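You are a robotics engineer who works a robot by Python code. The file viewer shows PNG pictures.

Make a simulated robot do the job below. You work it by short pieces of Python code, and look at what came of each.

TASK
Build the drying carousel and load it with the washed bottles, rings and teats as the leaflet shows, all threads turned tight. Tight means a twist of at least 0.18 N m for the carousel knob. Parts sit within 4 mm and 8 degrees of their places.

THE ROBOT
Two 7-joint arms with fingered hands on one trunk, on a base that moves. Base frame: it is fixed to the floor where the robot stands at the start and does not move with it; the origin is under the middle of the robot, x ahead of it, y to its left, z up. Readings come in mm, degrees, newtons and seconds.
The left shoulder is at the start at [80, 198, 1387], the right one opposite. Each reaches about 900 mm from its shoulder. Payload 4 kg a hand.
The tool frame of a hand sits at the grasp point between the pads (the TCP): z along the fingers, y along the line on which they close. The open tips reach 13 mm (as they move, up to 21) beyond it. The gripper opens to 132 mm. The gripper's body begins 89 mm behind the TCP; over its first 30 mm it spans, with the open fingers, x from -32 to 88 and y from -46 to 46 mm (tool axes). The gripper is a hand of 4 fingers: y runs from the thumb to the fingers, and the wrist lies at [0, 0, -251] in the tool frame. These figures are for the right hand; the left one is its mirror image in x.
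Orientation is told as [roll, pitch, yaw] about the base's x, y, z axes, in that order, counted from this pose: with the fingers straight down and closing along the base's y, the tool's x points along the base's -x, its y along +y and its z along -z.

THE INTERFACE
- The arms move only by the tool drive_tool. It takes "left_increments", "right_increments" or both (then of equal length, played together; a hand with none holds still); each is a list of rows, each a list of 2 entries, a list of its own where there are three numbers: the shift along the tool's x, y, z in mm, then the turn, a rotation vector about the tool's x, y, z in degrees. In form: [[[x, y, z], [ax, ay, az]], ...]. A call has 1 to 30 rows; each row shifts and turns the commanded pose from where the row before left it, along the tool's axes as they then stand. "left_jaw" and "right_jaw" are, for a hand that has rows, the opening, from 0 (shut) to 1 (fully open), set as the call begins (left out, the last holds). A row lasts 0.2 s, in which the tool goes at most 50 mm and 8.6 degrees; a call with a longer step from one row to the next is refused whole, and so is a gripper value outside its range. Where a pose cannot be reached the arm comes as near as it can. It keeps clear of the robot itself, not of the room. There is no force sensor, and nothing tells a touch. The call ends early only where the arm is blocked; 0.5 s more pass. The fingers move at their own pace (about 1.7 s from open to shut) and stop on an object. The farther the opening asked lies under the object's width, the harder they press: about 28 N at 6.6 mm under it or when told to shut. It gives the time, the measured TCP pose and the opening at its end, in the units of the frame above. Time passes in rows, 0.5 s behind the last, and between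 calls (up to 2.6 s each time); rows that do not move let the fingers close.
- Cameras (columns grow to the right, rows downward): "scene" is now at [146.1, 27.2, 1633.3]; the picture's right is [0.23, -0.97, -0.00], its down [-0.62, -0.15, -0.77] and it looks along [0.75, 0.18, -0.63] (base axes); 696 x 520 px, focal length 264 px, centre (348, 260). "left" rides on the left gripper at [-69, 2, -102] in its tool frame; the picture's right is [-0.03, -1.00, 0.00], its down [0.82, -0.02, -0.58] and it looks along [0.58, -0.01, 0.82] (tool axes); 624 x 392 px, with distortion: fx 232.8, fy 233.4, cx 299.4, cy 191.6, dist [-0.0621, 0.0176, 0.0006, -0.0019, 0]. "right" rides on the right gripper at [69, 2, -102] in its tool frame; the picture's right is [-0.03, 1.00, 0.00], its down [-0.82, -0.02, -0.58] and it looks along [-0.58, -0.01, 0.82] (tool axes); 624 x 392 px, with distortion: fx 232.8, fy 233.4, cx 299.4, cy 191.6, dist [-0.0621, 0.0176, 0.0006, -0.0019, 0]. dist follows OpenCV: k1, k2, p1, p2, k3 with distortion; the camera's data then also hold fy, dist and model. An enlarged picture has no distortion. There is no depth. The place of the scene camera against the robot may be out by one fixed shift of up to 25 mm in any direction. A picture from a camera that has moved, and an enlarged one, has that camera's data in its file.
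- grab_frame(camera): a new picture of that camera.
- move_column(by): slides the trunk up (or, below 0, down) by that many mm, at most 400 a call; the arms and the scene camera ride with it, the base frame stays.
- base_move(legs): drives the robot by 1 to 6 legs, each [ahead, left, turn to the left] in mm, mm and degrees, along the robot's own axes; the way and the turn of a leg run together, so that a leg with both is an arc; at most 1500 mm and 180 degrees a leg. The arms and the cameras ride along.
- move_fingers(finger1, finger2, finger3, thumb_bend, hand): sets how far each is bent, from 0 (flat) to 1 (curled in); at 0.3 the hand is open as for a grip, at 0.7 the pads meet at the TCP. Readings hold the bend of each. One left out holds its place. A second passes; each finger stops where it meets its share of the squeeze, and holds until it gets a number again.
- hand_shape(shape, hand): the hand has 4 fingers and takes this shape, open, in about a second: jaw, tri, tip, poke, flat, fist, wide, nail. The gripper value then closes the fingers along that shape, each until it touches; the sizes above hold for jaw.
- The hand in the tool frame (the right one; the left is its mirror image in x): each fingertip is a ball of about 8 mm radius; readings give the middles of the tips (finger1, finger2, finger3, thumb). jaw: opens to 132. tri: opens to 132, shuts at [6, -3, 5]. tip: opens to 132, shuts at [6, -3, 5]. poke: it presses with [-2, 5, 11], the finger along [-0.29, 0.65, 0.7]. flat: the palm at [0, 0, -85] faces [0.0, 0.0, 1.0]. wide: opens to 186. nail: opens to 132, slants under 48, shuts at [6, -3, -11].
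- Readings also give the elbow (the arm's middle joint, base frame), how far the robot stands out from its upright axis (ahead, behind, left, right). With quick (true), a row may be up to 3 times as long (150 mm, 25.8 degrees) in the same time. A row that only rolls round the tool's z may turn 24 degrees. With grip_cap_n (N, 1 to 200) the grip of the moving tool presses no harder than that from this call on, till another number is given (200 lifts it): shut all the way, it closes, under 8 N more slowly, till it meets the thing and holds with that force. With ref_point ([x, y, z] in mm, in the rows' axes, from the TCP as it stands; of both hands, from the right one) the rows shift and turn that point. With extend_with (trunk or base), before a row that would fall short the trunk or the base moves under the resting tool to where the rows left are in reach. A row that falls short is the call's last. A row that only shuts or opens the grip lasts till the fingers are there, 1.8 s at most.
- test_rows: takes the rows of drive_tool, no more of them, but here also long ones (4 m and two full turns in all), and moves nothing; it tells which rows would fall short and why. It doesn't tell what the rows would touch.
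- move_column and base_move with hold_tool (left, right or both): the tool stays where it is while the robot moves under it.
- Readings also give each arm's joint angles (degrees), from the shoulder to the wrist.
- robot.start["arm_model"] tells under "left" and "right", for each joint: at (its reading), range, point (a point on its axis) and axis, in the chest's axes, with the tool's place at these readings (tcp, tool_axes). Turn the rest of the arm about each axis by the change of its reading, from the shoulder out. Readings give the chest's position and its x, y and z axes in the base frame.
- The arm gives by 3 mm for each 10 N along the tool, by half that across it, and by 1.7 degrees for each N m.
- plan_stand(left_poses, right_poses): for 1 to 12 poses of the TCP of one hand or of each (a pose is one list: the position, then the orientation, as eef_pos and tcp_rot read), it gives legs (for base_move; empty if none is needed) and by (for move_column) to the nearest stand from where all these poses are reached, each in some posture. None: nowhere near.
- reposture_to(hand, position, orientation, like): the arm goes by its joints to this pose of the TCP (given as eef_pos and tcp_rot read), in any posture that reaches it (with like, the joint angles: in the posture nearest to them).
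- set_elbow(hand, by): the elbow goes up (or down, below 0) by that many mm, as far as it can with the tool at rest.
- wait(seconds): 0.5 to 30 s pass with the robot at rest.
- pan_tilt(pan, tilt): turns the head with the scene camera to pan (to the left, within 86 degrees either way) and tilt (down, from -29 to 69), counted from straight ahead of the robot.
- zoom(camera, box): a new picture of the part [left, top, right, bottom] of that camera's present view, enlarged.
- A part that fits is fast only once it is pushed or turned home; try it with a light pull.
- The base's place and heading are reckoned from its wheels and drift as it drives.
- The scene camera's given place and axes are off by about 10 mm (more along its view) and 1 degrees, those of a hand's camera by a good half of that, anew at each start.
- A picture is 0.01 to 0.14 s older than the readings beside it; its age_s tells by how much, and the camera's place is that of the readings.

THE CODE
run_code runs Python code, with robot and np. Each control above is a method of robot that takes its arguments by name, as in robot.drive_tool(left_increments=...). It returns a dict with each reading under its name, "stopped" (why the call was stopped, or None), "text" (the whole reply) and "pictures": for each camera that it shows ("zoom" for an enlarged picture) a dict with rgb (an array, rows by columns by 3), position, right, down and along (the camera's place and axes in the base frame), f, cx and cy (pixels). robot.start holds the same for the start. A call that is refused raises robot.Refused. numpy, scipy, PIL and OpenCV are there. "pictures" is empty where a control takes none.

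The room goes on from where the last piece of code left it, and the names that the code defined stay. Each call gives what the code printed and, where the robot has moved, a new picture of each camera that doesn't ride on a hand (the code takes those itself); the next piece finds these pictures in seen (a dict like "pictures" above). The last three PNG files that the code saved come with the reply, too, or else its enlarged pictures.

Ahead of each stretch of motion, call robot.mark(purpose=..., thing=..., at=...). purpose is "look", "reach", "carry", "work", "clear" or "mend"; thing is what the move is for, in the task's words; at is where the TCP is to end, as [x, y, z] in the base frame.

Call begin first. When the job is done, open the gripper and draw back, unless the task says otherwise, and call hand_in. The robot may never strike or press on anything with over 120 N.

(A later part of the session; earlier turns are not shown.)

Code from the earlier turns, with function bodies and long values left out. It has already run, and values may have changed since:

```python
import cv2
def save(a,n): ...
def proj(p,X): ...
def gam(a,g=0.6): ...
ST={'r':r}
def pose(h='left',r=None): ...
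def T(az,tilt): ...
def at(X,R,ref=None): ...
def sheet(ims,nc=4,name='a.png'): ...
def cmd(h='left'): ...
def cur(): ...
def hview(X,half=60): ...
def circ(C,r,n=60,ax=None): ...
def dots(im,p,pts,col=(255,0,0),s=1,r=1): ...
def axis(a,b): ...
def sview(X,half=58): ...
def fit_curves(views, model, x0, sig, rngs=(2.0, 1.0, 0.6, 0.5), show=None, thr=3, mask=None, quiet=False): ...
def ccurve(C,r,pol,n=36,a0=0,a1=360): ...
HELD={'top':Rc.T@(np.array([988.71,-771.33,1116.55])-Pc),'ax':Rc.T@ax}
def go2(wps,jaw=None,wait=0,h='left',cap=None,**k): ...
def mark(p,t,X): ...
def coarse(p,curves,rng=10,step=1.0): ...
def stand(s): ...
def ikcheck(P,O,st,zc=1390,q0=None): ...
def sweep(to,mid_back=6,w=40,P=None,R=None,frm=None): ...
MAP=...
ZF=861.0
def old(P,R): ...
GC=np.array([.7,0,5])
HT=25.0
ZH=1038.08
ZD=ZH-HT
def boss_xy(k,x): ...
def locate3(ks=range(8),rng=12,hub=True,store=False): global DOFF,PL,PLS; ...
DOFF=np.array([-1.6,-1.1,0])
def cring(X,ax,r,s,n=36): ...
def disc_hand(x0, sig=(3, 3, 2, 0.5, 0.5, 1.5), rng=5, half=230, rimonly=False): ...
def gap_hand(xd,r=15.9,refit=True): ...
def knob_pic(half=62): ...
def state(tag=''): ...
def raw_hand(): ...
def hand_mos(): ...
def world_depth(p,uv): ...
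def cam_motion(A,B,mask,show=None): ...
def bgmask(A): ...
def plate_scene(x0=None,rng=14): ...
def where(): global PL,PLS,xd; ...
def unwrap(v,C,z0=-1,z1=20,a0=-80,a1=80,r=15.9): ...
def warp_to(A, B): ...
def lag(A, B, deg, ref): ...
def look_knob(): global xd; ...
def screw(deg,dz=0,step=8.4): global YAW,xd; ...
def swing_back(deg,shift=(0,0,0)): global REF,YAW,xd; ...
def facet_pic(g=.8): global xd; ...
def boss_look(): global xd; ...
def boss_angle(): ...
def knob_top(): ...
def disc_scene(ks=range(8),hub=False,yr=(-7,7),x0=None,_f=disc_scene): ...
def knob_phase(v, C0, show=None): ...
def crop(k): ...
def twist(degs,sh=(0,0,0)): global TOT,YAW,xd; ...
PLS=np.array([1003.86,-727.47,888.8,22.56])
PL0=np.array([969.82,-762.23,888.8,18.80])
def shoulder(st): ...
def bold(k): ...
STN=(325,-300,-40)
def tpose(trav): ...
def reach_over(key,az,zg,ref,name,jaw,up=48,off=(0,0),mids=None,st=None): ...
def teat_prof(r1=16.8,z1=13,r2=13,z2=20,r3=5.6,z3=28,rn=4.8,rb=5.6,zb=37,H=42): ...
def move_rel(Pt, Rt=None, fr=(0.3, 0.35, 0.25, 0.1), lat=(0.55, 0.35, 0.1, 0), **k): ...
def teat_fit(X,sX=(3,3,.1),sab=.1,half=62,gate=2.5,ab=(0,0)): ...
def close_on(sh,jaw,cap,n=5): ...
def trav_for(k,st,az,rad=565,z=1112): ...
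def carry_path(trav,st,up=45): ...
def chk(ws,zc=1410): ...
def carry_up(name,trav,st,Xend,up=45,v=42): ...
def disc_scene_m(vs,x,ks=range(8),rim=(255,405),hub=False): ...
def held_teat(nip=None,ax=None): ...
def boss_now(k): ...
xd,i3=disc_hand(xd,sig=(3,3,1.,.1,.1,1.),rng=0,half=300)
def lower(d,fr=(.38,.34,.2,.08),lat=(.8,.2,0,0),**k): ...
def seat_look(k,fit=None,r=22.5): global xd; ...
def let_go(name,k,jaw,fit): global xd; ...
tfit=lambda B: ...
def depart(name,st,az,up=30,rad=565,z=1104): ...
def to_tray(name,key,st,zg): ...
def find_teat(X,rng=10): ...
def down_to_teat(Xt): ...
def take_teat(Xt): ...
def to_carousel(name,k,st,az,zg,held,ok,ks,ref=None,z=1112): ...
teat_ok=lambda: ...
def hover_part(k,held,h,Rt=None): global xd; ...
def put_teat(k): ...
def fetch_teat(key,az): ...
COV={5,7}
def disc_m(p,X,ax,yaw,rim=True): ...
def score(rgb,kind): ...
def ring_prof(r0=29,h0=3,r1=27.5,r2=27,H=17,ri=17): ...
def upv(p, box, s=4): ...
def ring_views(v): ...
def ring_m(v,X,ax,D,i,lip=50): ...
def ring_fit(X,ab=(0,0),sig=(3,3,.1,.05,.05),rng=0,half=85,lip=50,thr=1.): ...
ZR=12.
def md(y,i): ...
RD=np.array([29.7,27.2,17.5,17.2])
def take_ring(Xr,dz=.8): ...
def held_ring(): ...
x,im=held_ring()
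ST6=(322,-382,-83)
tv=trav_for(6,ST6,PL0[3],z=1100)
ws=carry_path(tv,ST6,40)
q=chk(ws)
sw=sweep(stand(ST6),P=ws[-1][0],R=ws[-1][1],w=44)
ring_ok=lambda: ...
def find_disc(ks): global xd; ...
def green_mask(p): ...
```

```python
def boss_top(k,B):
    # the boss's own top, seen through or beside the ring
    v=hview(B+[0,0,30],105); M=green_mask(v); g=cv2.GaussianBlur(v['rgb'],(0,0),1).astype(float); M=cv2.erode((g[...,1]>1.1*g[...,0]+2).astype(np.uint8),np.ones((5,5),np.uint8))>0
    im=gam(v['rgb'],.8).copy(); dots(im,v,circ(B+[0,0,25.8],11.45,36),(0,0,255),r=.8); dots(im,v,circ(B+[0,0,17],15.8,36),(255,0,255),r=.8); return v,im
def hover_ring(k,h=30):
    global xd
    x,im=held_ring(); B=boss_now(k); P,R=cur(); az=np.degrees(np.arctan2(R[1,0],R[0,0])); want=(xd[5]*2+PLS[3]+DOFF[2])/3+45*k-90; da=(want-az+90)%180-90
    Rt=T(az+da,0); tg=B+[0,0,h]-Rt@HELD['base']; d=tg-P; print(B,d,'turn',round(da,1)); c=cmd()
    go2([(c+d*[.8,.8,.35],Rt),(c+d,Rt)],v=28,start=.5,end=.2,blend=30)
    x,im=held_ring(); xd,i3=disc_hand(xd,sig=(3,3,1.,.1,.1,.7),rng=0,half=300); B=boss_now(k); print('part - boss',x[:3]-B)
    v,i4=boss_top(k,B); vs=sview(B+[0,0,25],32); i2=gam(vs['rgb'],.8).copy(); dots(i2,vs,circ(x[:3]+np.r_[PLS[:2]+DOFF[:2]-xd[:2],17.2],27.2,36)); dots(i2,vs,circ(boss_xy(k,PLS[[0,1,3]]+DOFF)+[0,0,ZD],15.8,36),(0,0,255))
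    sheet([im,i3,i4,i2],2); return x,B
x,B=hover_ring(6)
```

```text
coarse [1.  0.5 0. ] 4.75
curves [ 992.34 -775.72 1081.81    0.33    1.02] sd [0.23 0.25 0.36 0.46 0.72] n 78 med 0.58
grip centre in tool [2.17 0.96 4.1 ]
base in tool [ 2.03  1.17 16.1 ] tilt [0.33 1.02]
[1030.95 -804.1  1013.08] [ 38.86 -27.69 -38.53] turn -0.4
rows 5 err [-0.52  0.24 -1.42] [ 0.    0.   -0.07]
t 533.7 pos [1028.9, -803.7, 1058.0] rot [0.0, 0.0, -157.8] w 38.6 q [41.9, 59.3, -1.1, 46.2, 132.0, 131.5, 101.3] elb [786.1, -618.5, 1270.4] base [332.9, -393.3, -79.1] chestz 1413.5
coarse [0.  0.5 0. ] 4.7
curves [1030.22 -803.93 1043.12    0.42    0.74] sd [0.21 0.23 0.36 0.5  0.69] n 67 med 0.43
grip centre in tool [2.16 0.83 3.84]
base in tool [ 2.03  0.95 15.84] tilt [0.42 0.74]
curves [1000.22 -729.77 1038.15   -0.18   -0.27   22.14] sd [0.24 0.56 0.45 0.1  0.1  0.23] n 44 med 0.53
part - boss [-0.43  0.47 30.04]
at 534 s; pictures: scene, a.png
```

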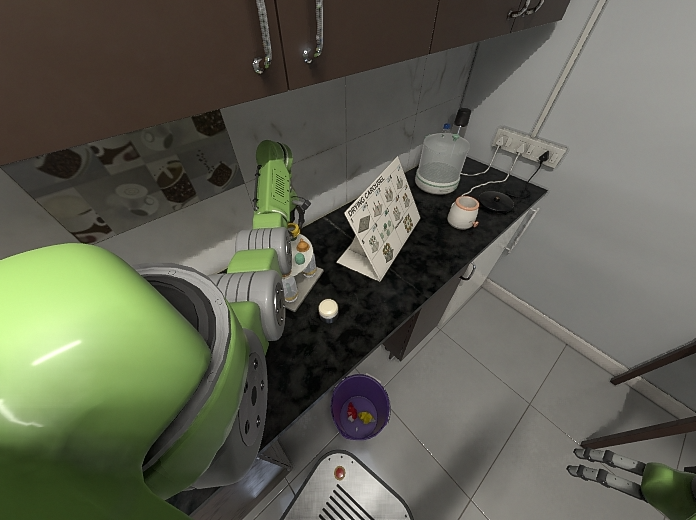

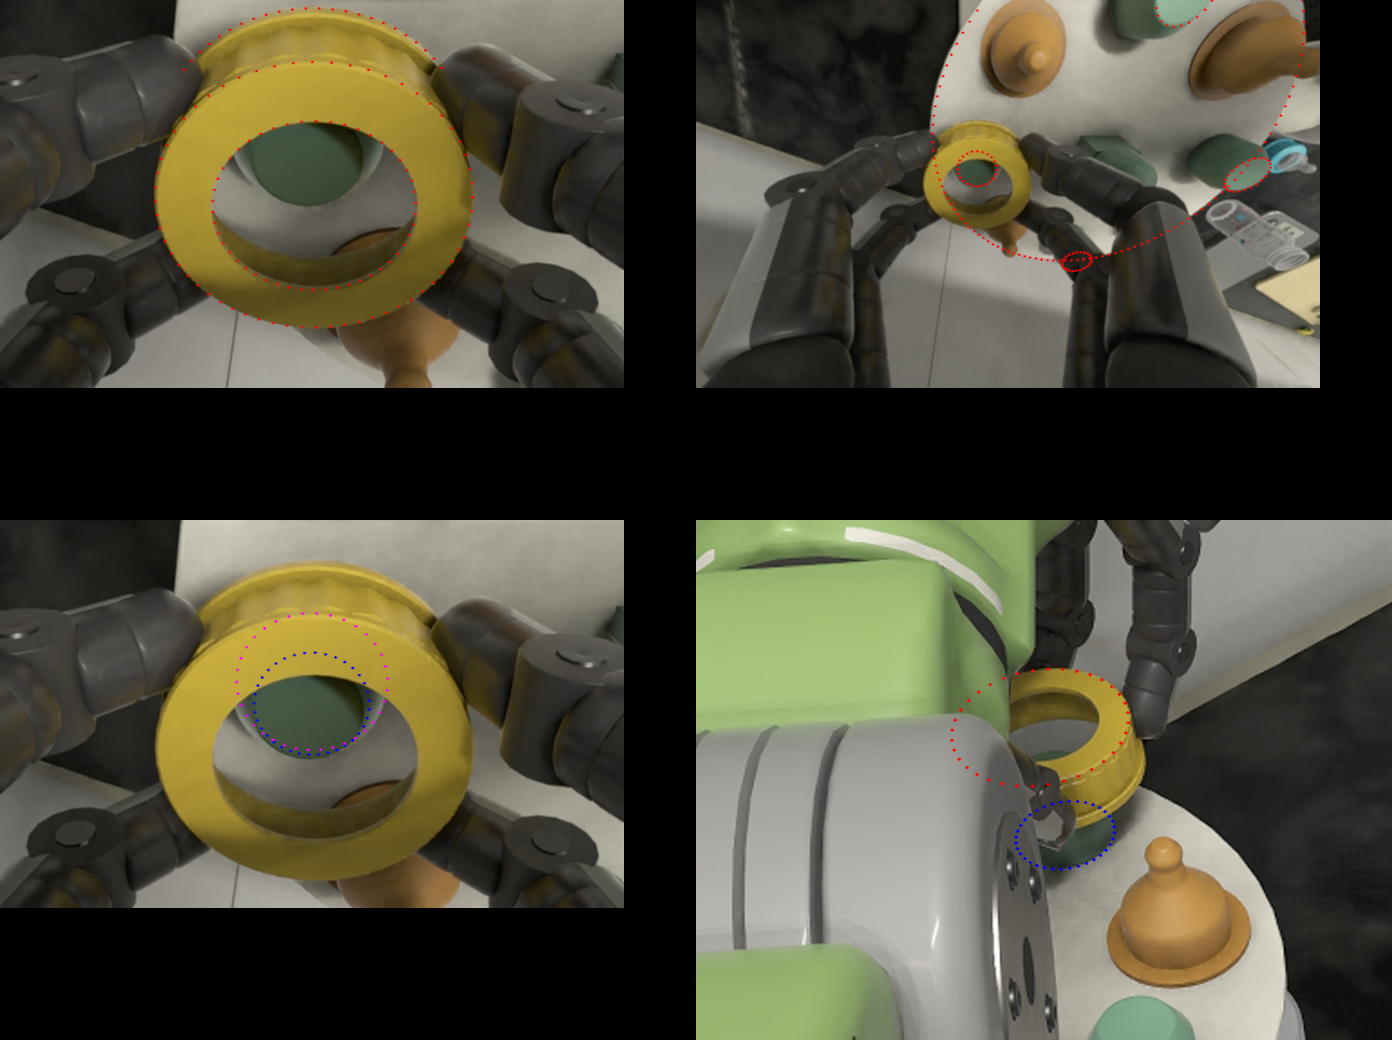

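```python
def ring_down(k,d):
    global xd
    lower(np.array(d),fr=(.22,.3,.26,.15,.07),lat=(.8,.2,0,0,0))
    x,im=held_ring(); xd,i3=disc_hand(xd,sig=(3,3,1.,.1,.1,.7),rng=0,half=300); B=boss_now(k); print('part - boss',x[:3]-B,'cmd-meas',cmd()-cur()[0],'disc z',xd[2]-HT)
    vs=sview(B+[0,0,15],32); i2=gam(vs['rgb'],.8).copy(); dots(i2,vs,circ(boss_xy(k,PLS[[0,1,3]]+DOFF)+[0,0,ZD],29.7,48),(0,0,255)); sheet([im,i2],2); return x,B
x,B=ring_down(6,[1.5,-.9,-29.4])
```

```text
t 535.9 pos [1030.7, -804.3, 1028.5] rot [0.1, 0.1, -157.8] w 38.7 q [41.9, 59.9, -4.1, 45.3, 135.6, 125.8, 104.9] elb [784.4, -617.8, 1259.6] base [332.9, -393.4, -79.1] chestz 1407.6
coarse [0.  0.5 0. ] 5.08
curves [1031.84 -803.69 1013.95    0.21    0.83] sd [0.28 0.25 0.73 0.48 0.85] n 47 med 0.3
grip centre in tool [2.07 0.81 2.93]
base in tool [ 1.93  0.95 14.93] tilt [0.21 0.83]
curves [1000.22 -729.5  1038.3    -0.17   -0.26   22.48] sd [0.21 0.37 0.29 0.1  0.09 0.24] n 37 med 0.45
part - boss [0.88 0.32 0.87] cmd-meas [ 0.54 -1.25  1.39] disc z 1013.2952597170274
at 536 s; pictures: scene, a.png
```

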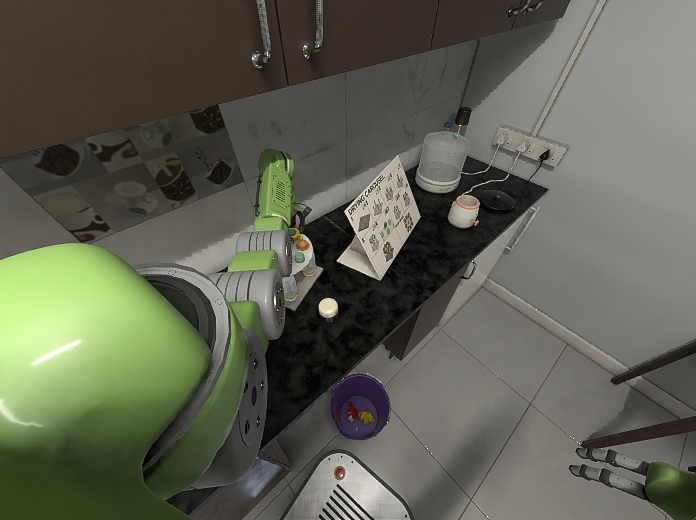

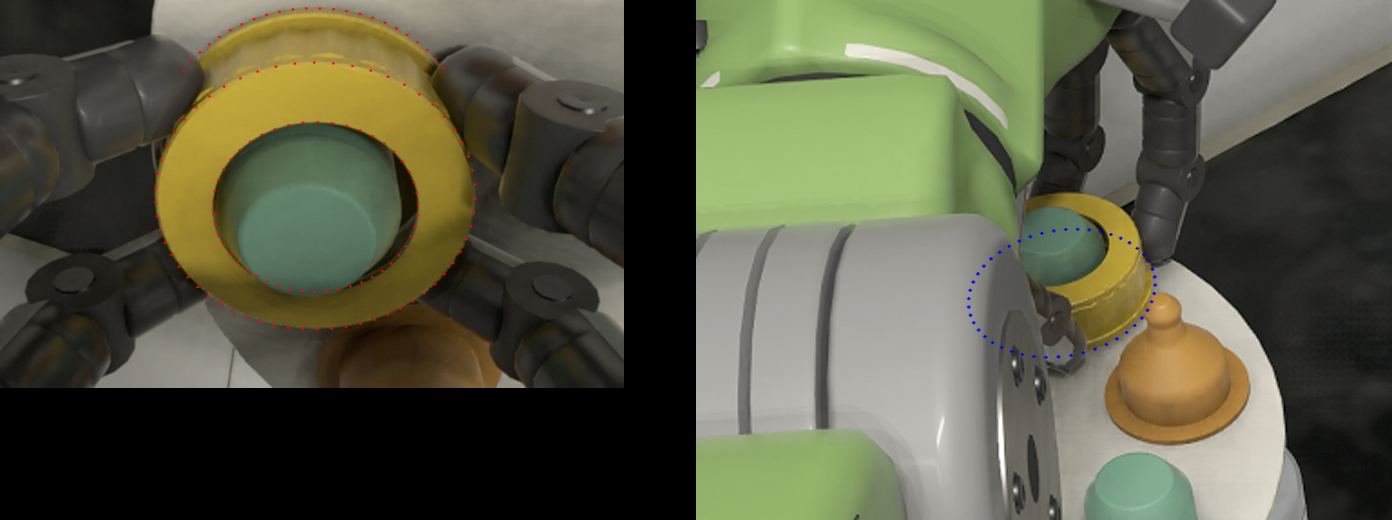

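```python
rfit=lambda B:ring_fit(B,sig=(3,3,2,2,2),half=105,rng=2)
x=let_go('ring',6,.40,rfit)
```

```text
grip 537.3 53.4 [[-17.4, 35.3, 5.4], [18.4, 34.8, 5.2], [18.0, -36.1, 5.9], [-18.3, -33.9, 4.7]]
coarse [2. 0. 0.] 5.01
curves [1032.1  -804.36 1014.72    0.04    0.1 ] sd [0.28 0.23 0.74 0.48 0.79] n 52 med 0.35
grip centre in tool [2.89 0.96 3.55]
curves [1000.9  -730.74 1039.15   -0.14   -0.26   22.82] sd [0.21 0.39 0.31 0.1  0.09 0.21] n 45 med 0.81
part - boss [0.17 0.77 1.64] disc z 1014.1541596502977 tilt [0.04 0.1 ]
at 537 s; pictures: scene, a.png
```

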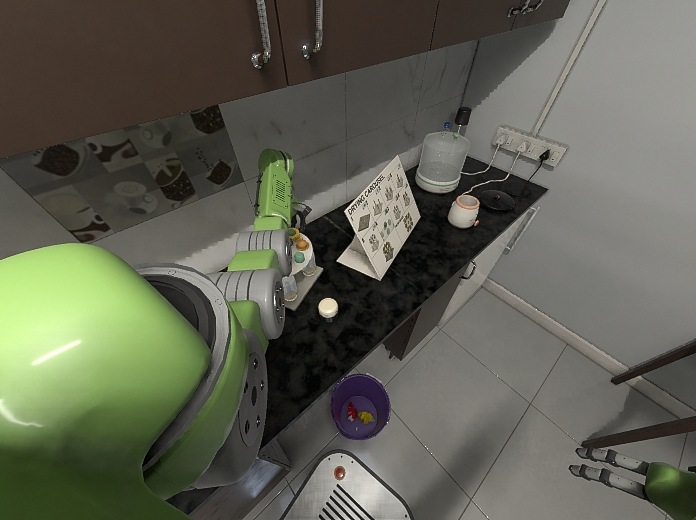

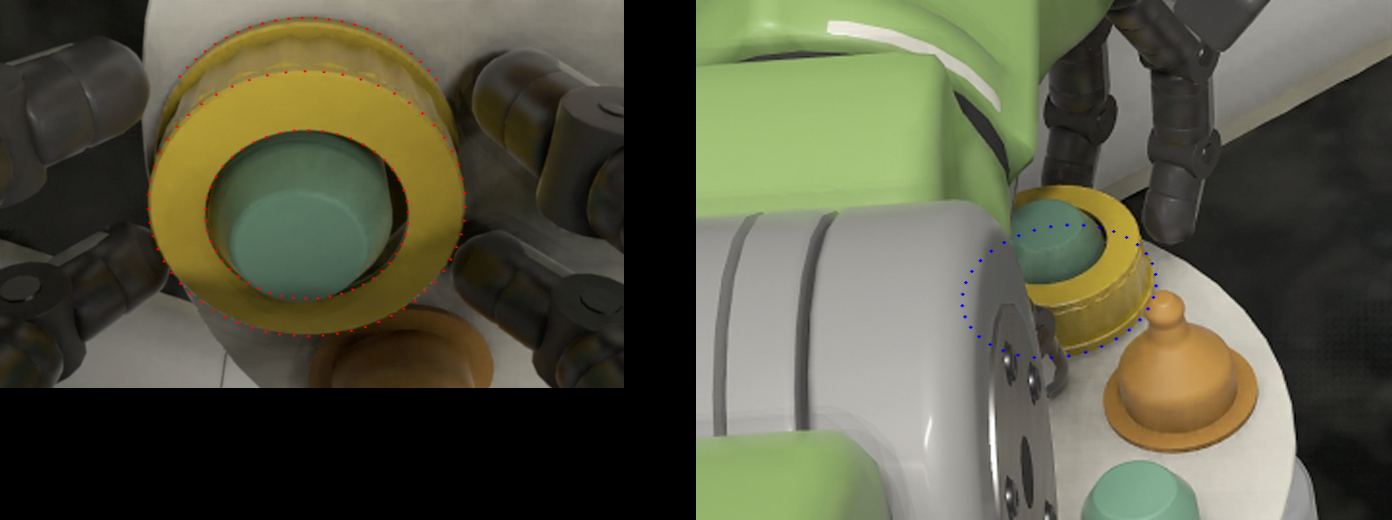

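```python
def depart(name,st,az,up=30,rad=565,z=1104,sh=(0,0,0)):
    P,R=pose(); s=shoulder(st); Po,_=old(P,R); d=Po-s; d[2]=0; n=np.linalg.norm(d); tr=tpose((s+d/n*min(rad,max(n,535))+[0,0,z],T(az,0)))
    mark('clear',name,tr[0]); go2([(cmd()+R@np.array(sh,float)+[0,0,up],R),tr],start=.3,blend=16,v=36,end=.4)
depart('ring',ST6,-2,up=58,z=1100,sh=(2,.5,0)); COV.add(6)
vs=sview(np.r_[PLS[:2],ZD+15],45); save(gam(vs['rgb'],.8),'b.png')
to_tray('ring','r2',STN,ZR)
g=tpose(at([*MAP['r2'],ZF+ZR+45],T(-15,0),GC)); chk([(g[0]+[35,-50,38],g[1]),g])
X=reach_over('r2',-15,ZR,GC,'ring',.43,up=45,off=(3,-1))
if X is not None:
    x,im,v=ring_fit(X,rng=9); sheet([im,gam(robot.grab_frame(camera='left')['pictures']['left']['rgb'],.8)],2)
```

```text
rows 7 err [ 1.87 -0.83  2.5 ] [-0.2  -0.11  0.32]
t 539.2 pos [993.2, -775.6, 1102.5] rot [0.2, 0.1, -178.1] w 52.8 q [42.0, 39.8, 25.1, 52.2, 110.4, 159.1, 59.1] elb [758.1, -596.8, 1244.6] base [332.9, -393.3, -79.1] chestz 1415.0
wall 67 cab 38
[[-41.8, 7.8, 21.34], [-27.9, 31.3, 21.34]] took 2.7999999999999545
t 542.0 pos [1070.2, -142.4, 1102.0] rot [0.0, -0.2, -135.5] w 52.8 q [42.0, 39.9, 25.2, 51.8, 110.4, 159.2, 58.7] elb [780.7, -169.9, 1250.1] base [325.3, -313.9, -35.9] chestz 1413.7
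kettle [101, 96, 89, 84, 83, 87, 94, 104, 115, 126, 136, 143, 146] ik 0.0 q6 159.0 end q [83.0, 15.0, 30.0, 55.0, 136.0, 125.0, -12.0] elbow z 1156.0
rows 12 err [ 1.47  1.66 -1.7 ] [ 0.08 -0.12 -0.17]
t 545.0 pos [847.4, 163.8, 921.3] rot [-0.1, 0.1, 168.4] w 56.0 q [83.0, 16.3, 26.9, 55.6, 137.8, 122.3, -10.8] elb [634.1, -63.3, 1162.0] base [325.3, -313.8, -35.9] chestz 1422.2
coarse [-2.5  0.5  0. ] 5.56
curves [844.09 162.48 861.03  -0.     0.  ] sd [0.06 0.06 0.09 0.05 0.05] n 132 med 0.47
grip centre in tool [-1.31  2.27 49.37]
at 545 s; pictures: scene, b.png, a.png
```

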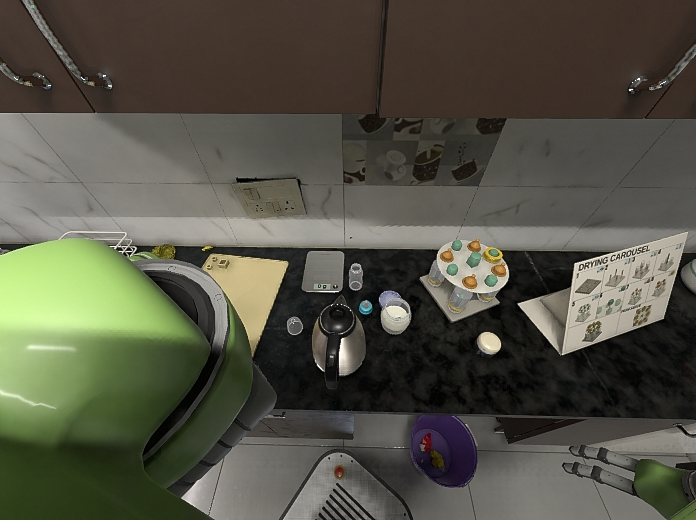

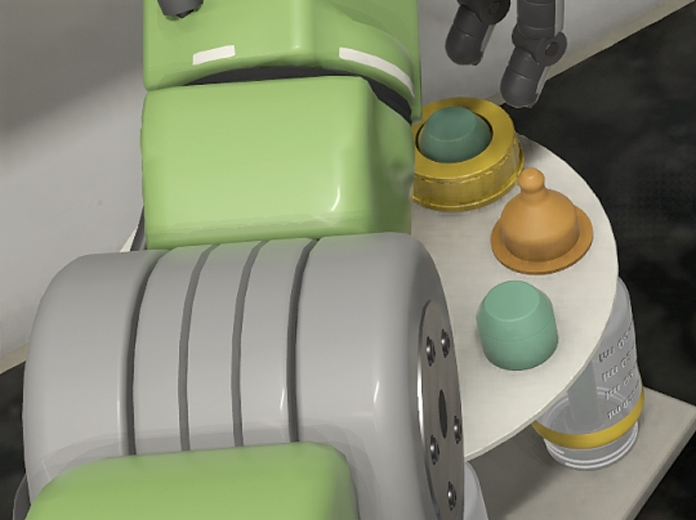

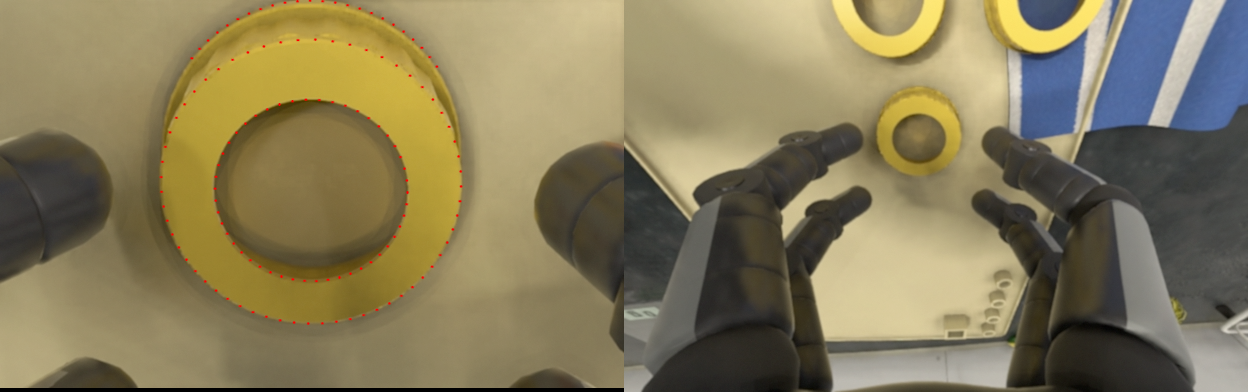

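```python
GC=np.array([1.4,.4,5.])
res=take_ring(x[:3],dz=.3)
```

```text
t 546.1 pos [842.8, 161.9, 879.1] rot [-0.1, 0.0, 168.4] w 56.4 q [83.2, 17.9, 20.8, 55.0, 142.1, 114.7, -6.8] elb [631.9, -64.4, 1147.5] base [325.4, -313.8, -35.9] chestz 1415.1
coarse [ 0.5 -2.   0. ] 5.0
curves [844.39 160.7  861.07   0.     0.  ] sd [0.08 0.08 0.1  0.05 0.05] n 135 med 0.94
grip centre in tool [ 3.41 -0.13  5.87]
[[-18.8, 35.9, 5.1], [18.5, 36.0, 5.4], [18.2, -35.7, 4.8], [-18.4, -36.1, 4.1]]
t 547.2 w 34.8 [[-18.1, 27.3, 5.2], [18.3, 27.4, 5.3], [18.5, -24.1, 4.3], [-18.7, -23.7, 5.0]]
at 547 s; pictures: scene, b.png
```

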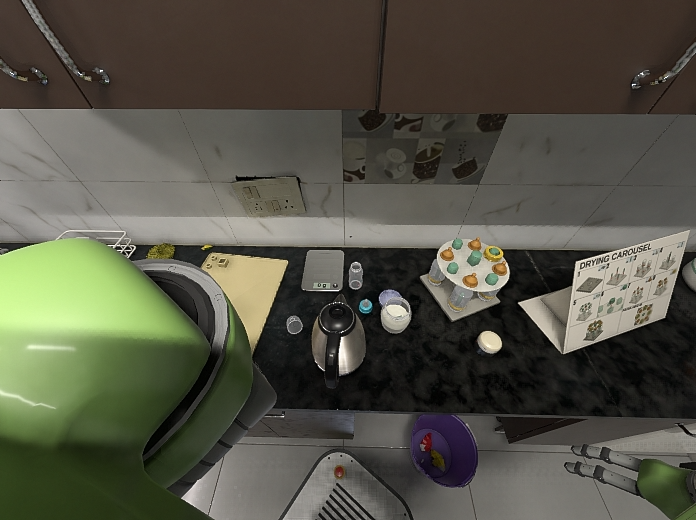

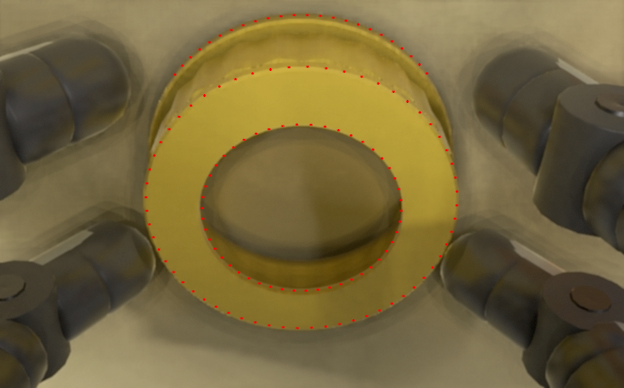

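```python
ST0=(320,-378,-79)
to_carousel('ring',0,ST0,PL0[3]-90,ZR,held_ring,ring_ok,(2,4),ref=GC,z=1100)
```

```text
coarse [ 2. -2.  0.] 5.23
curves [844.48 158.44 862.16   0.78   0.4 ] sd [0.17 0.16 0.25 0.33 0.54] n 113 med 0.42
grip centre in tool [2.72 2.16 3.99]
base in tool [ 2.57  2.24 15.99] tilt [0.78 0.4 ]
kettle [142, 143, 142, 131, 121, 112, 105, 101, 101, 105, 112, 119, 122] ik 0.0 q6 151.0 end q [47.0, 37.0, 37.0, 40.0, 118.0, 150.0, -12.0] elbow z 1262.0
wall 63 cab 42
rows 13 err [0.58 0.79 1.1 ] [ 0.26 -0.14  0.1 ]
t 550.5 pos [1060.4, -86.8, 1101.1] rot [-0.3, 0.0, 152.0] w 34.9 q [47.5, 36.4, 36.3, 42.2, 115.5, 152.9, -13.9] elb [771.6, -145.7, 1259.2] base [325.3, -313.8, -35.9] chestz 1409.6
[[-18.2, 26.2, 5.4], [18.2, 27.0, 5.0], [17.7, -24.5, 4.8], [-18.7, -23.7, 5.0]]
coarse [0.  0.5 0. ] 4.53
curves [1061.03  -89.78 1085.5     2.09   -1.75] sd [0.32 0.22 0.4  0.62 0.61] n 80 med 0.73
grip centre in tool [2.84 1.74 3.42]
base in tool [ 2.31  1.69 15.41] tilt [ 2.09 -1.75]
[[23.8, -29.3, -19.76], [37.3, -8.5, -19.76]] took 3.2000000000000455
t 553.7 pos [1037.0, -687.1, 1100.2] rot [-0.3, -0.1, 112.0] w 35.1 q [47.4, 36.3, 36.3, 42.3, 115.5, 152.9, -14.0] elb [778.8, -545.2, 1255.8] base [329.0, -387.9, -75.6] chestz 1409.6
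curves [1000.53 -731.12   22.33] sd [0.15 0.18 0.15] n 118 med 0.47
coarse [2. 1. 0.] 4.0 PLS [1002.22 -730.21  888.8    22.42]
curves [1002.16 -733.79 1038.34   -0.2    -0.31   22.95] sd [0.52 0.37 0.86 0.15 0.15 0.43] n 37 med 0.45
at 554 s; pictures: scene, a.png
```

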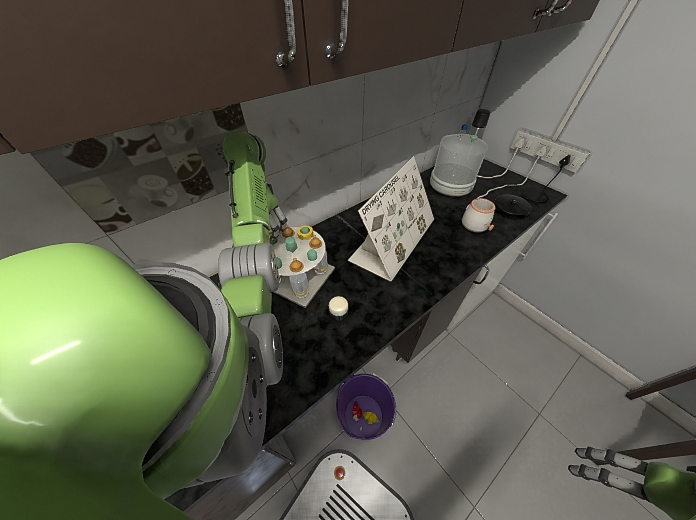

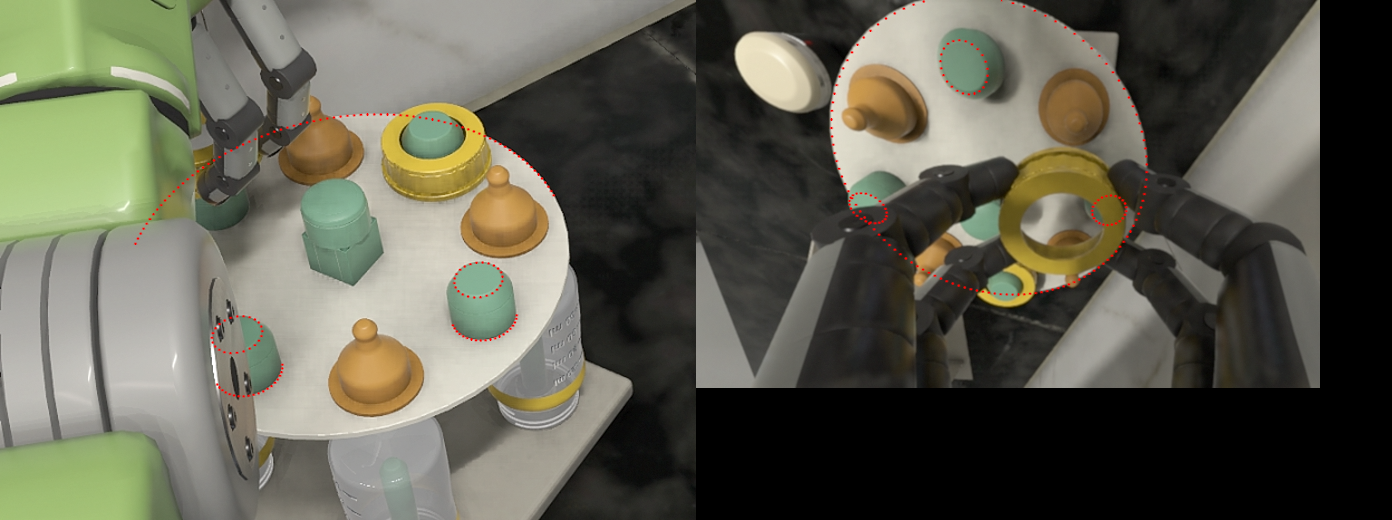

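```python
def boss_in_hole(x,B):
    v=hview(x[:3]+[0,0,12],70); hole=proj(v,cring(x[:3],axis(*x[3:5]),RD[2]-.7,RD[3],60)[0]); M=np.zeros(v['rgb'].shape[:2],np.uint8); cv2.fillPoly(M,[hole.astype(np.int32)],1)
    h2=proj(v,cring(x[:3],axis(*x[3:5]),RD[2]-.7,RD[3]-2,60)[0]); M2=np.zeros_like(M); cv2.fillPoly(M2,[h2.astype(np.int32)],1); M=(M&M2)>0
    zt=xd[2]-HT+25.8; md=lambda y,i=0:[ccurve([y[0],y[1],zt],11.45,0,90)]; mask=lambda i,uv:M[np.clip(uv[:,1].astype(int),0,M.shape[0]-1),np.clip(uv[:,0].astype(int),0,M.shape[1]-1)]
    pts,tan,_=md(B)[0]; k=mask(0,proj(v,pts)); d,sc=coarse(v,[(pts[k],tan[k],0)],3,.3)
    y=fit_curves([v],md,B[:2]+d[:2],[3,3],rngs=(.7,.5,.3),thr=.5,mask=mask); im=gam(v['rgb'],.7).copy(); dots(im,v,md(y)[0][0][::2],(0,0,255),r=.7); print('boss seen - model',y-B[:2],'ring - boss',x[:2]-y); return y,im
x,B=hover_ring(0); y,im=boss_in_hole(x,B); save(im,'b.png')
```

```text
coarse [0.5 0.  0. ] 4.44
curves [1037.06 -690.19 1085.33    0.35   -2.32] sd [0.2  0.32 0.41 0.7  0.57] n 71 med 0.69
grip centre in tool [3.11 1.84 3.63]
base in tool [ 2.66  1.78 15.63] tilt [ 0.35 -2.32]
[1076.49 -702.63 1013.08] [ 39.78 -12.38 -41.88] turn 0.7
rows 5 err [0.9  0.6  0.55] [-0.01 -0.22  0.06]
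t 555.2 pos [1078.3, -697.8, 1059.2] rot [-0.2, 0.1, 112.8] w 34.8 q [48.3, 52.2, 13.3, 40.8, 129.8, 134.6, 0.2] elb [804.7, -554.3, 1265.3] base [329.0, -387.9, -75.6] chestz 1401.1
coarse [0. 0. 0.] 4.8
curves [1076.7  -700.42 1045.12    0.92   -2.87] sd [0.23 0.28 0.35 0.82 0.53] n 63 med 0.62
grip centre in tool [2.86 1.49 2.73]
base in tool [ 2.24  1.47 14.72] tilt [ 0.92 -2.87]
curves [1000.88 -732.58 1038.5    -0.2    -0.32   22.94] sd [0.85 0.63 0.77 0.1  0.1  0.32] n 24 med 0.37
part - boss [ 1.48  1.01 32.04]
curves [1075.22 -700.43] sd [0.1 0.1] n 46 med 0.32
boss seen - model [0.01 1.  ] ring - boss [1.48 0.01]
at 555 s; pictures: scene, a.png, b.png
```

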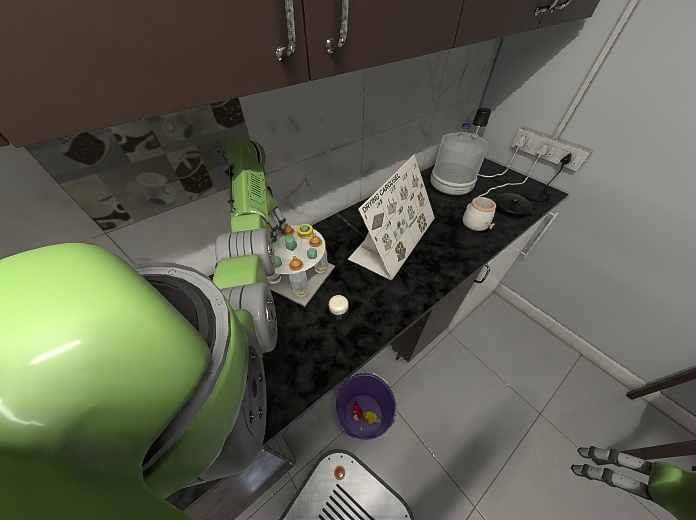

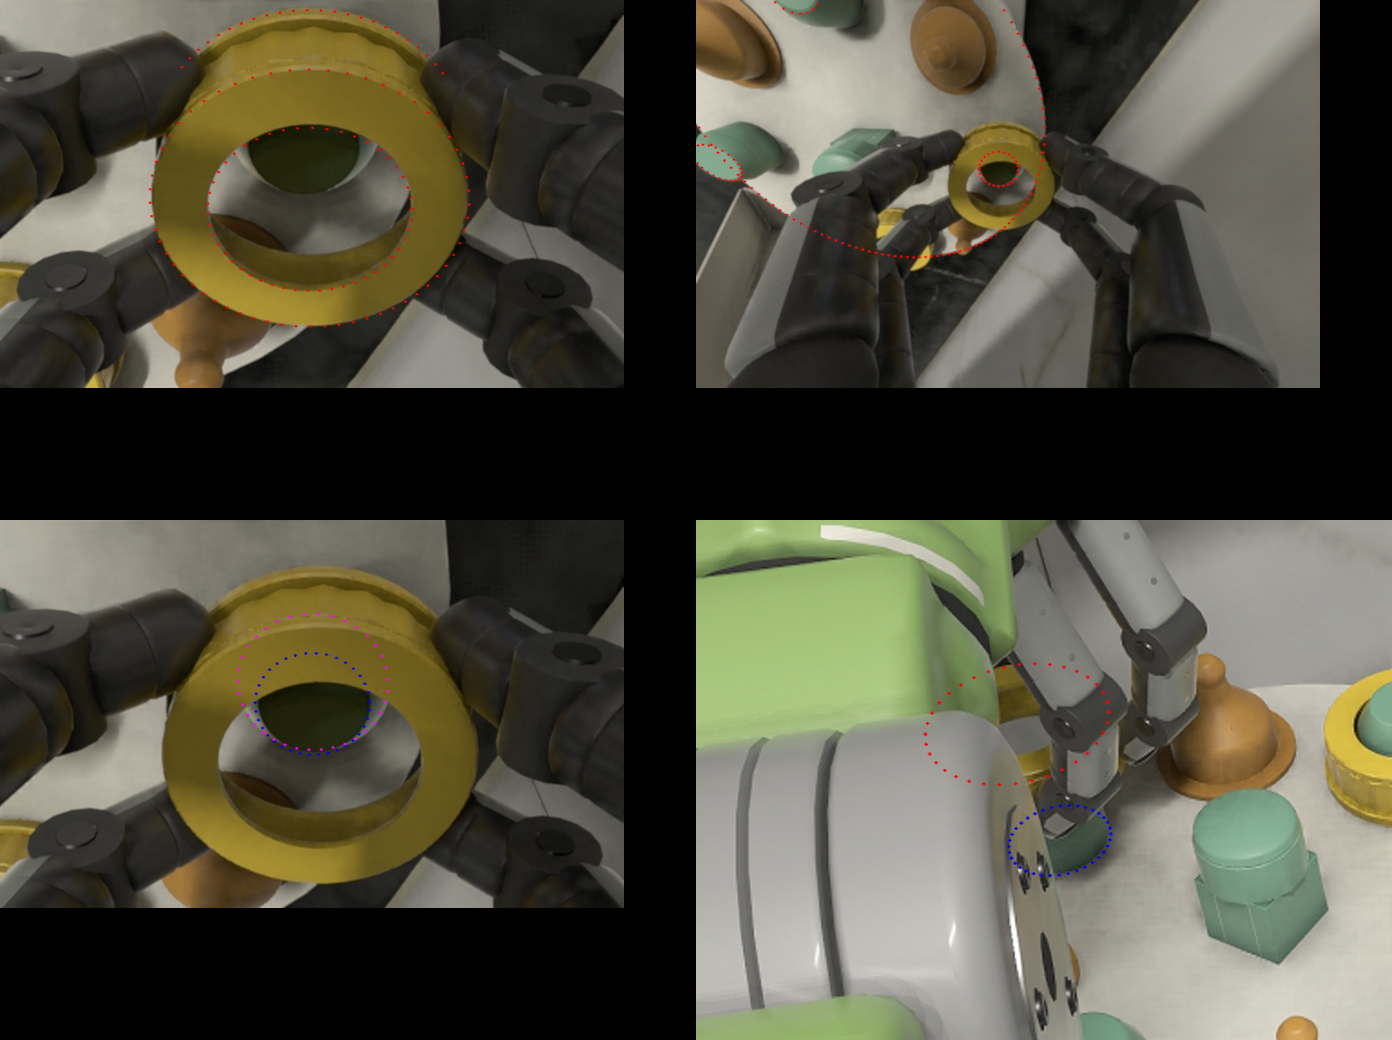

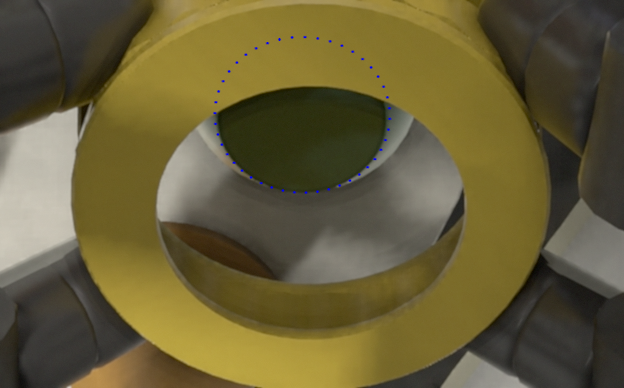

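```python
x,B=ring_down(0,[-1.7,.6,-30.2])
if x[2]-B[2]<4 and np.linalg.norm((x[:3]-B)[:2])<3: x=let_go('ring',0,.41,rfit)
```

```text
t 556.7 pos [1076.4, -698.2, 1029.6] rot [-0.1, 0.1, 112.9] w 35.0 q [48.2, 51.7, 9.7, 41.4, 133.8, 128.6, 4.3] elb [804.3, -553.7, 1248.6] base [329.0, -387.9, -75.6] chestz 1401.7
coarse [-0.5  0.5  0. ] 4.91
curves [1074.71 -700.19 1014.38    0.57   -3.02] sd [0.93 0.89 1.41 1.88 1.77] n 20 med 0.35
grip centre in tool [2.36 1.88 2.09]
base in tool [ 1.72  1.8  14.08] tilt [ 0.57 -3.02]
curves [1002.02 -732.53 1038.46   -0.21   -0.32   23.04] sd [0.47 0.33 0.52 0.1  0.1  0.46] n 19 med 0.33
part - boss [-1.61  1.1   1.3 ] cmd-meas [-0.    0.33 -0.88] disc z 1013.4584210181968
grip 558.2 58.4 [[-17.6, 41.3, 4.9], [18.3, 41.2, 4.9], [17.9, -35.7, 5.1], [-19.1, -34.2, 5.0]]
coarse [ 1.  -1.5  0. ] 4.49
curves [1077.45 -703.21 1013.08   -1.63    2.08] sd [0.23 0.25 0.65 0.75 0.59] n 56 med 0.96
grip centre in tool [5.15 1.29 5.87]
curves [1001.86 -732.23 1038.92   -0.2    -0.31   22.76] sd [0.39 0.26 0.63 0.1  0.1  0.39] n 25 med 0.76
part - boss [ 1.19 -1.97  0.  ] disc z 1013.922770528126 tilt [-1.63  2.08]
at 558 s; pictures: scene, a.png
```

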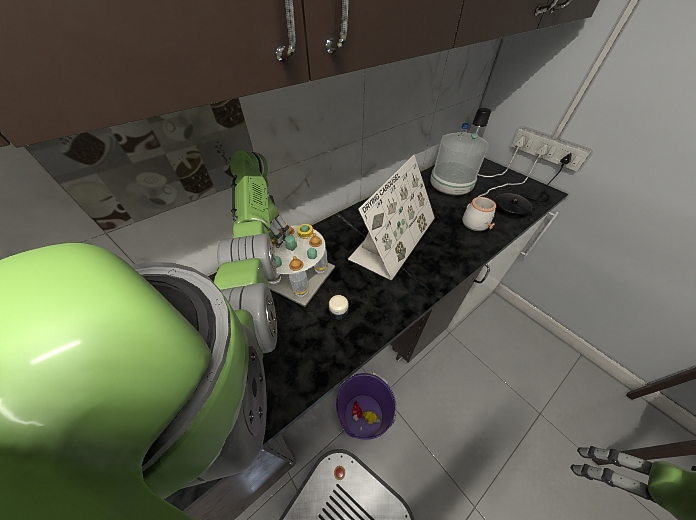

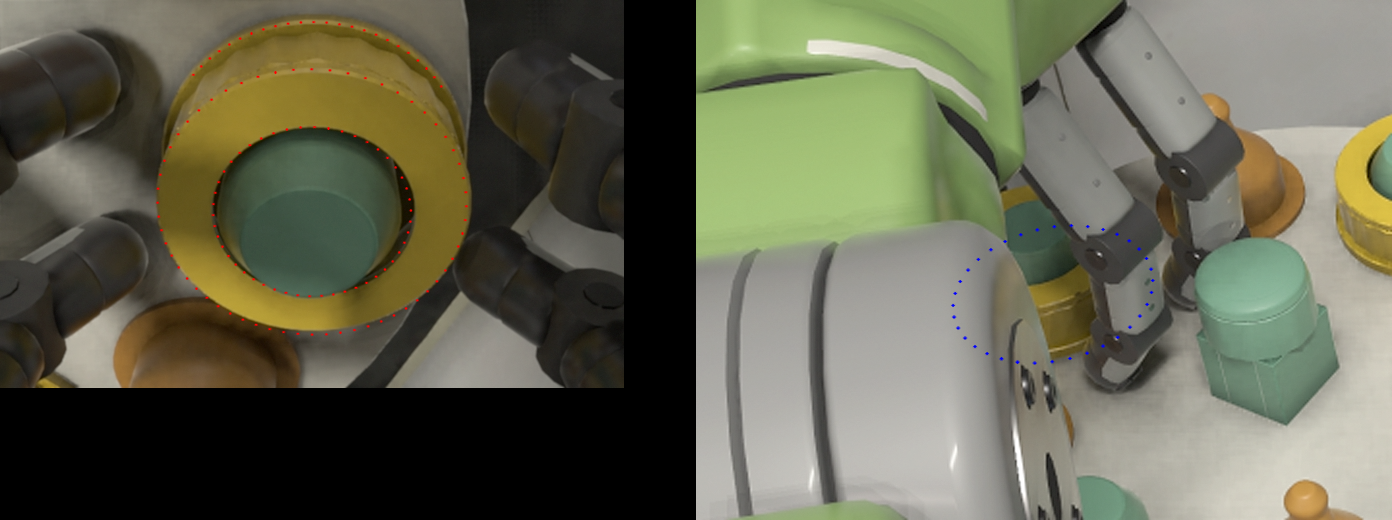

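```python
x,im,v=ring_fit(B+[0,0,1.5],sig=(3,3,2,2,2),half=105,rng=2,thr=.5); bb=gam(robot.grab_frame(camera='left')['pictures']['left']['rgb'],.6)
t=robot.test_rows(left_increments=[[[0,0,0],[0,0,0]]]); P,R=pose(); print((np.array(t['left fingertips at the last pose, as now bent (base frame)'])-P)@R)
sheet([im,bb],2)
```

```text
coarse [0.5 0.  0. ] 5.43
curves [1076.97 -701.16 1014.84   -0.19   -0.1 ] sd [0.36 0.64 0.93 1.07 0.86] n 32 med 0.16
grip centre in tool [3.61 0.84 4.11]
[[-16.95  41.89   6.9 ]
 [ 18.9   41.77   6.84]
 [ 19.29 -34.     6.71]
 [-18.4  -34.65   6.77]]
at 558 s; pictures: scene, a.png
```

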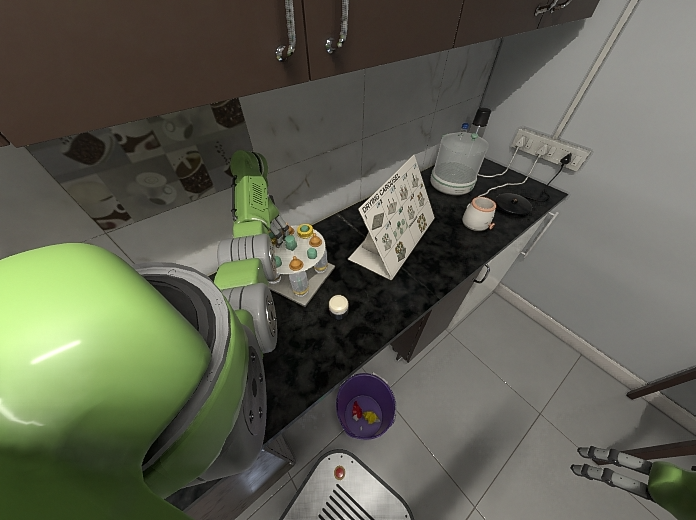

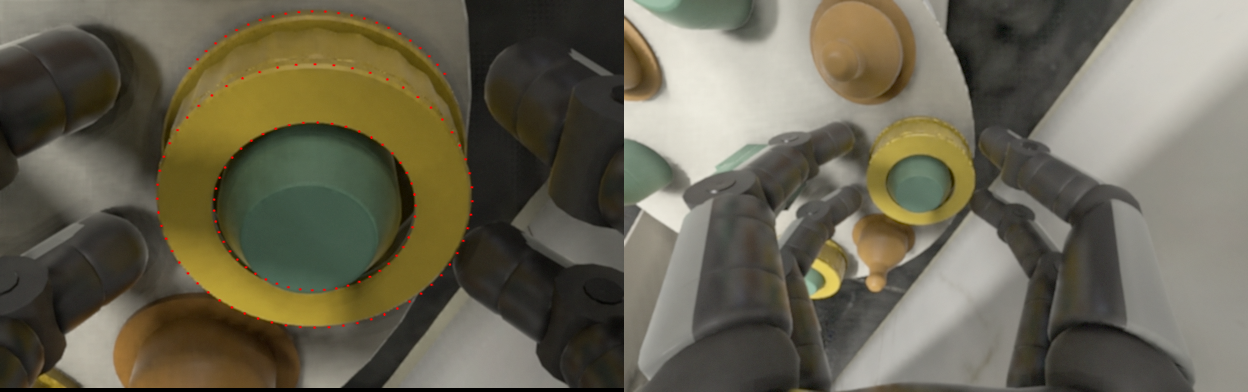

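```python
_rf=ring_fit
def ring_fit(X,ab=(0,0),sig=(3,3,.1,.05,.05),rng=0,half=85,lip=50,thr=.55): return _rf(X,ab,sig,rng,half,lip,thr)
depart('ring',ST0,-62,up=58,z=1100,sh=(1,0,0)); COV.add(0)
to_tray('ring','r3',STN,ZR)
g=tpose(at([*MAP['r3'],ZF+ZR+45],T(-11,0),GC)); chk([(g[0]+[45,-40,38],g[1]),g])
X=reach_over('r3',-11,ZR,GC,'ring',.43,up=45,off=(1,-1))
if X is not None:
    x,im,v=ring_fit(X,rng=9); sheet([im,gam(robot.grab_frame(camera='left')['pictures']['left']['rgb'],.8)],2)
```

```text
rows 6 err [-1.34  1.08 -0.4 ] [-0.39 -0.12 -0.02]
t 560.0 pos [1040.0, -677.0, 1099.6] rot [0.1, 0.4, 121.6] w 54.5 q [48.5, 36.5, 35.1, 43.9, 114.9, 154.2, -6.4] elb [781.3, -542.3, 1254.1] base [329.0, -387.9, -75.6] chestz 1407.4
wall 66 cab 42
[[-38.2, 10.8, 19.61], [-24.0, 31.8, 19.61]] took 2.6000000000000227
t 562.6 pos [1061.3, -77.8, 1099.2] rot [0.0, 0.4, 161.4] w 54.5 q [48.5, 36.5, 35.1, 43.9, 114.8, 154.3, -6.4] elb [773.2, -137.5, 1253.9] base [325.5, -313.0, -36.1] chestz 1408.3
kettle [119, 113, 104, 98, 97, 100, 106, 114, 123, 132, 140, 145, 148] ik 0.0 q6 155.0 end q [90.0, 4.0, 34.0, 66.0, 132.0, 132.0, -20.0] elbow z 1133.0
rows 12 err [-0.88  0.72 -1.9 ] [-0.22 -0.17 -0.52]
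t 565.8 pos [768.3, 163.1, 921.1] rot [0.2, 0.2, 172.1] w 56.1 q [90.7, 1.4, 37.3, 64.1, 133.8, 129.2, -18.8] elb [591.1, -83.1, 1140.9] base [325.6, -313.0, -36.1] chestz 1417.7
coarse [0.  0.5 0. ] 5.27
curves [770.39 162.11 860.99   0.    -0.  ] sd [0.06 0.06 0.09 0.05 0.05] n 137 med 0.45
grip centre in tool [ 2.64  0.43 48.37]
at 566 s; pictures: scene, a.png
```

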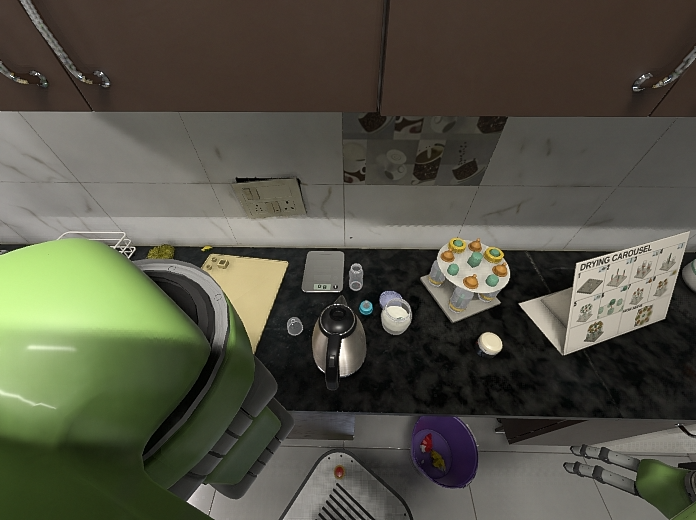

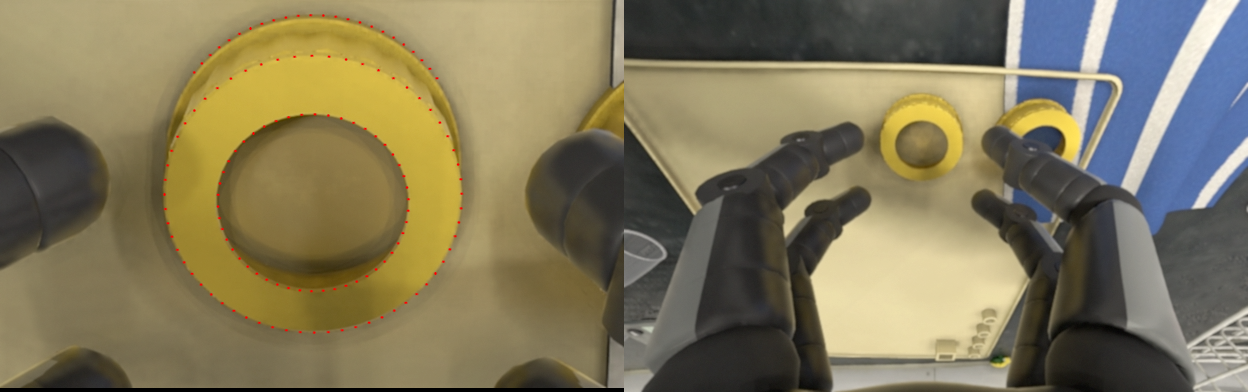

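```python
res=take_ring(x[:3],dz=.3)
```

```text
t 567.0 pos [769.5, 161.4, 879.9] rot [0.1, -0.2, 172.7] w 56.1 q [90.3, 4.0, 30.2, 63.8, 138.2, 121.4, -13.2] elb [589.6, -87.0, 1126.6] base [325.6, -313.0, -36.1] chestz 1411.1
coarse [ 0.  -0.5  0. ] 5.4
curves [770.11 161.54 861.03   0.     0.  ] sd [0.07 0.07 0.09 0.05 0.05] n 132 med 0.83
grip centre in tool [0.7  0.46 6.64]
[[-17.8, 36.1, 6.1], [17.3, 36.3, 5.1], [17.7, -35.6, 5.1], [-18.9, -36.1, 5.2]]
t 568.1 w 36.8 [[-18.7, 25.1, 4.5], [18.1, 25.9, 5.7], [18.1, -26.6, 5.4], [-18.8, -24.5, 5.4]]
at 568 s; pictures: scene, b.png
```

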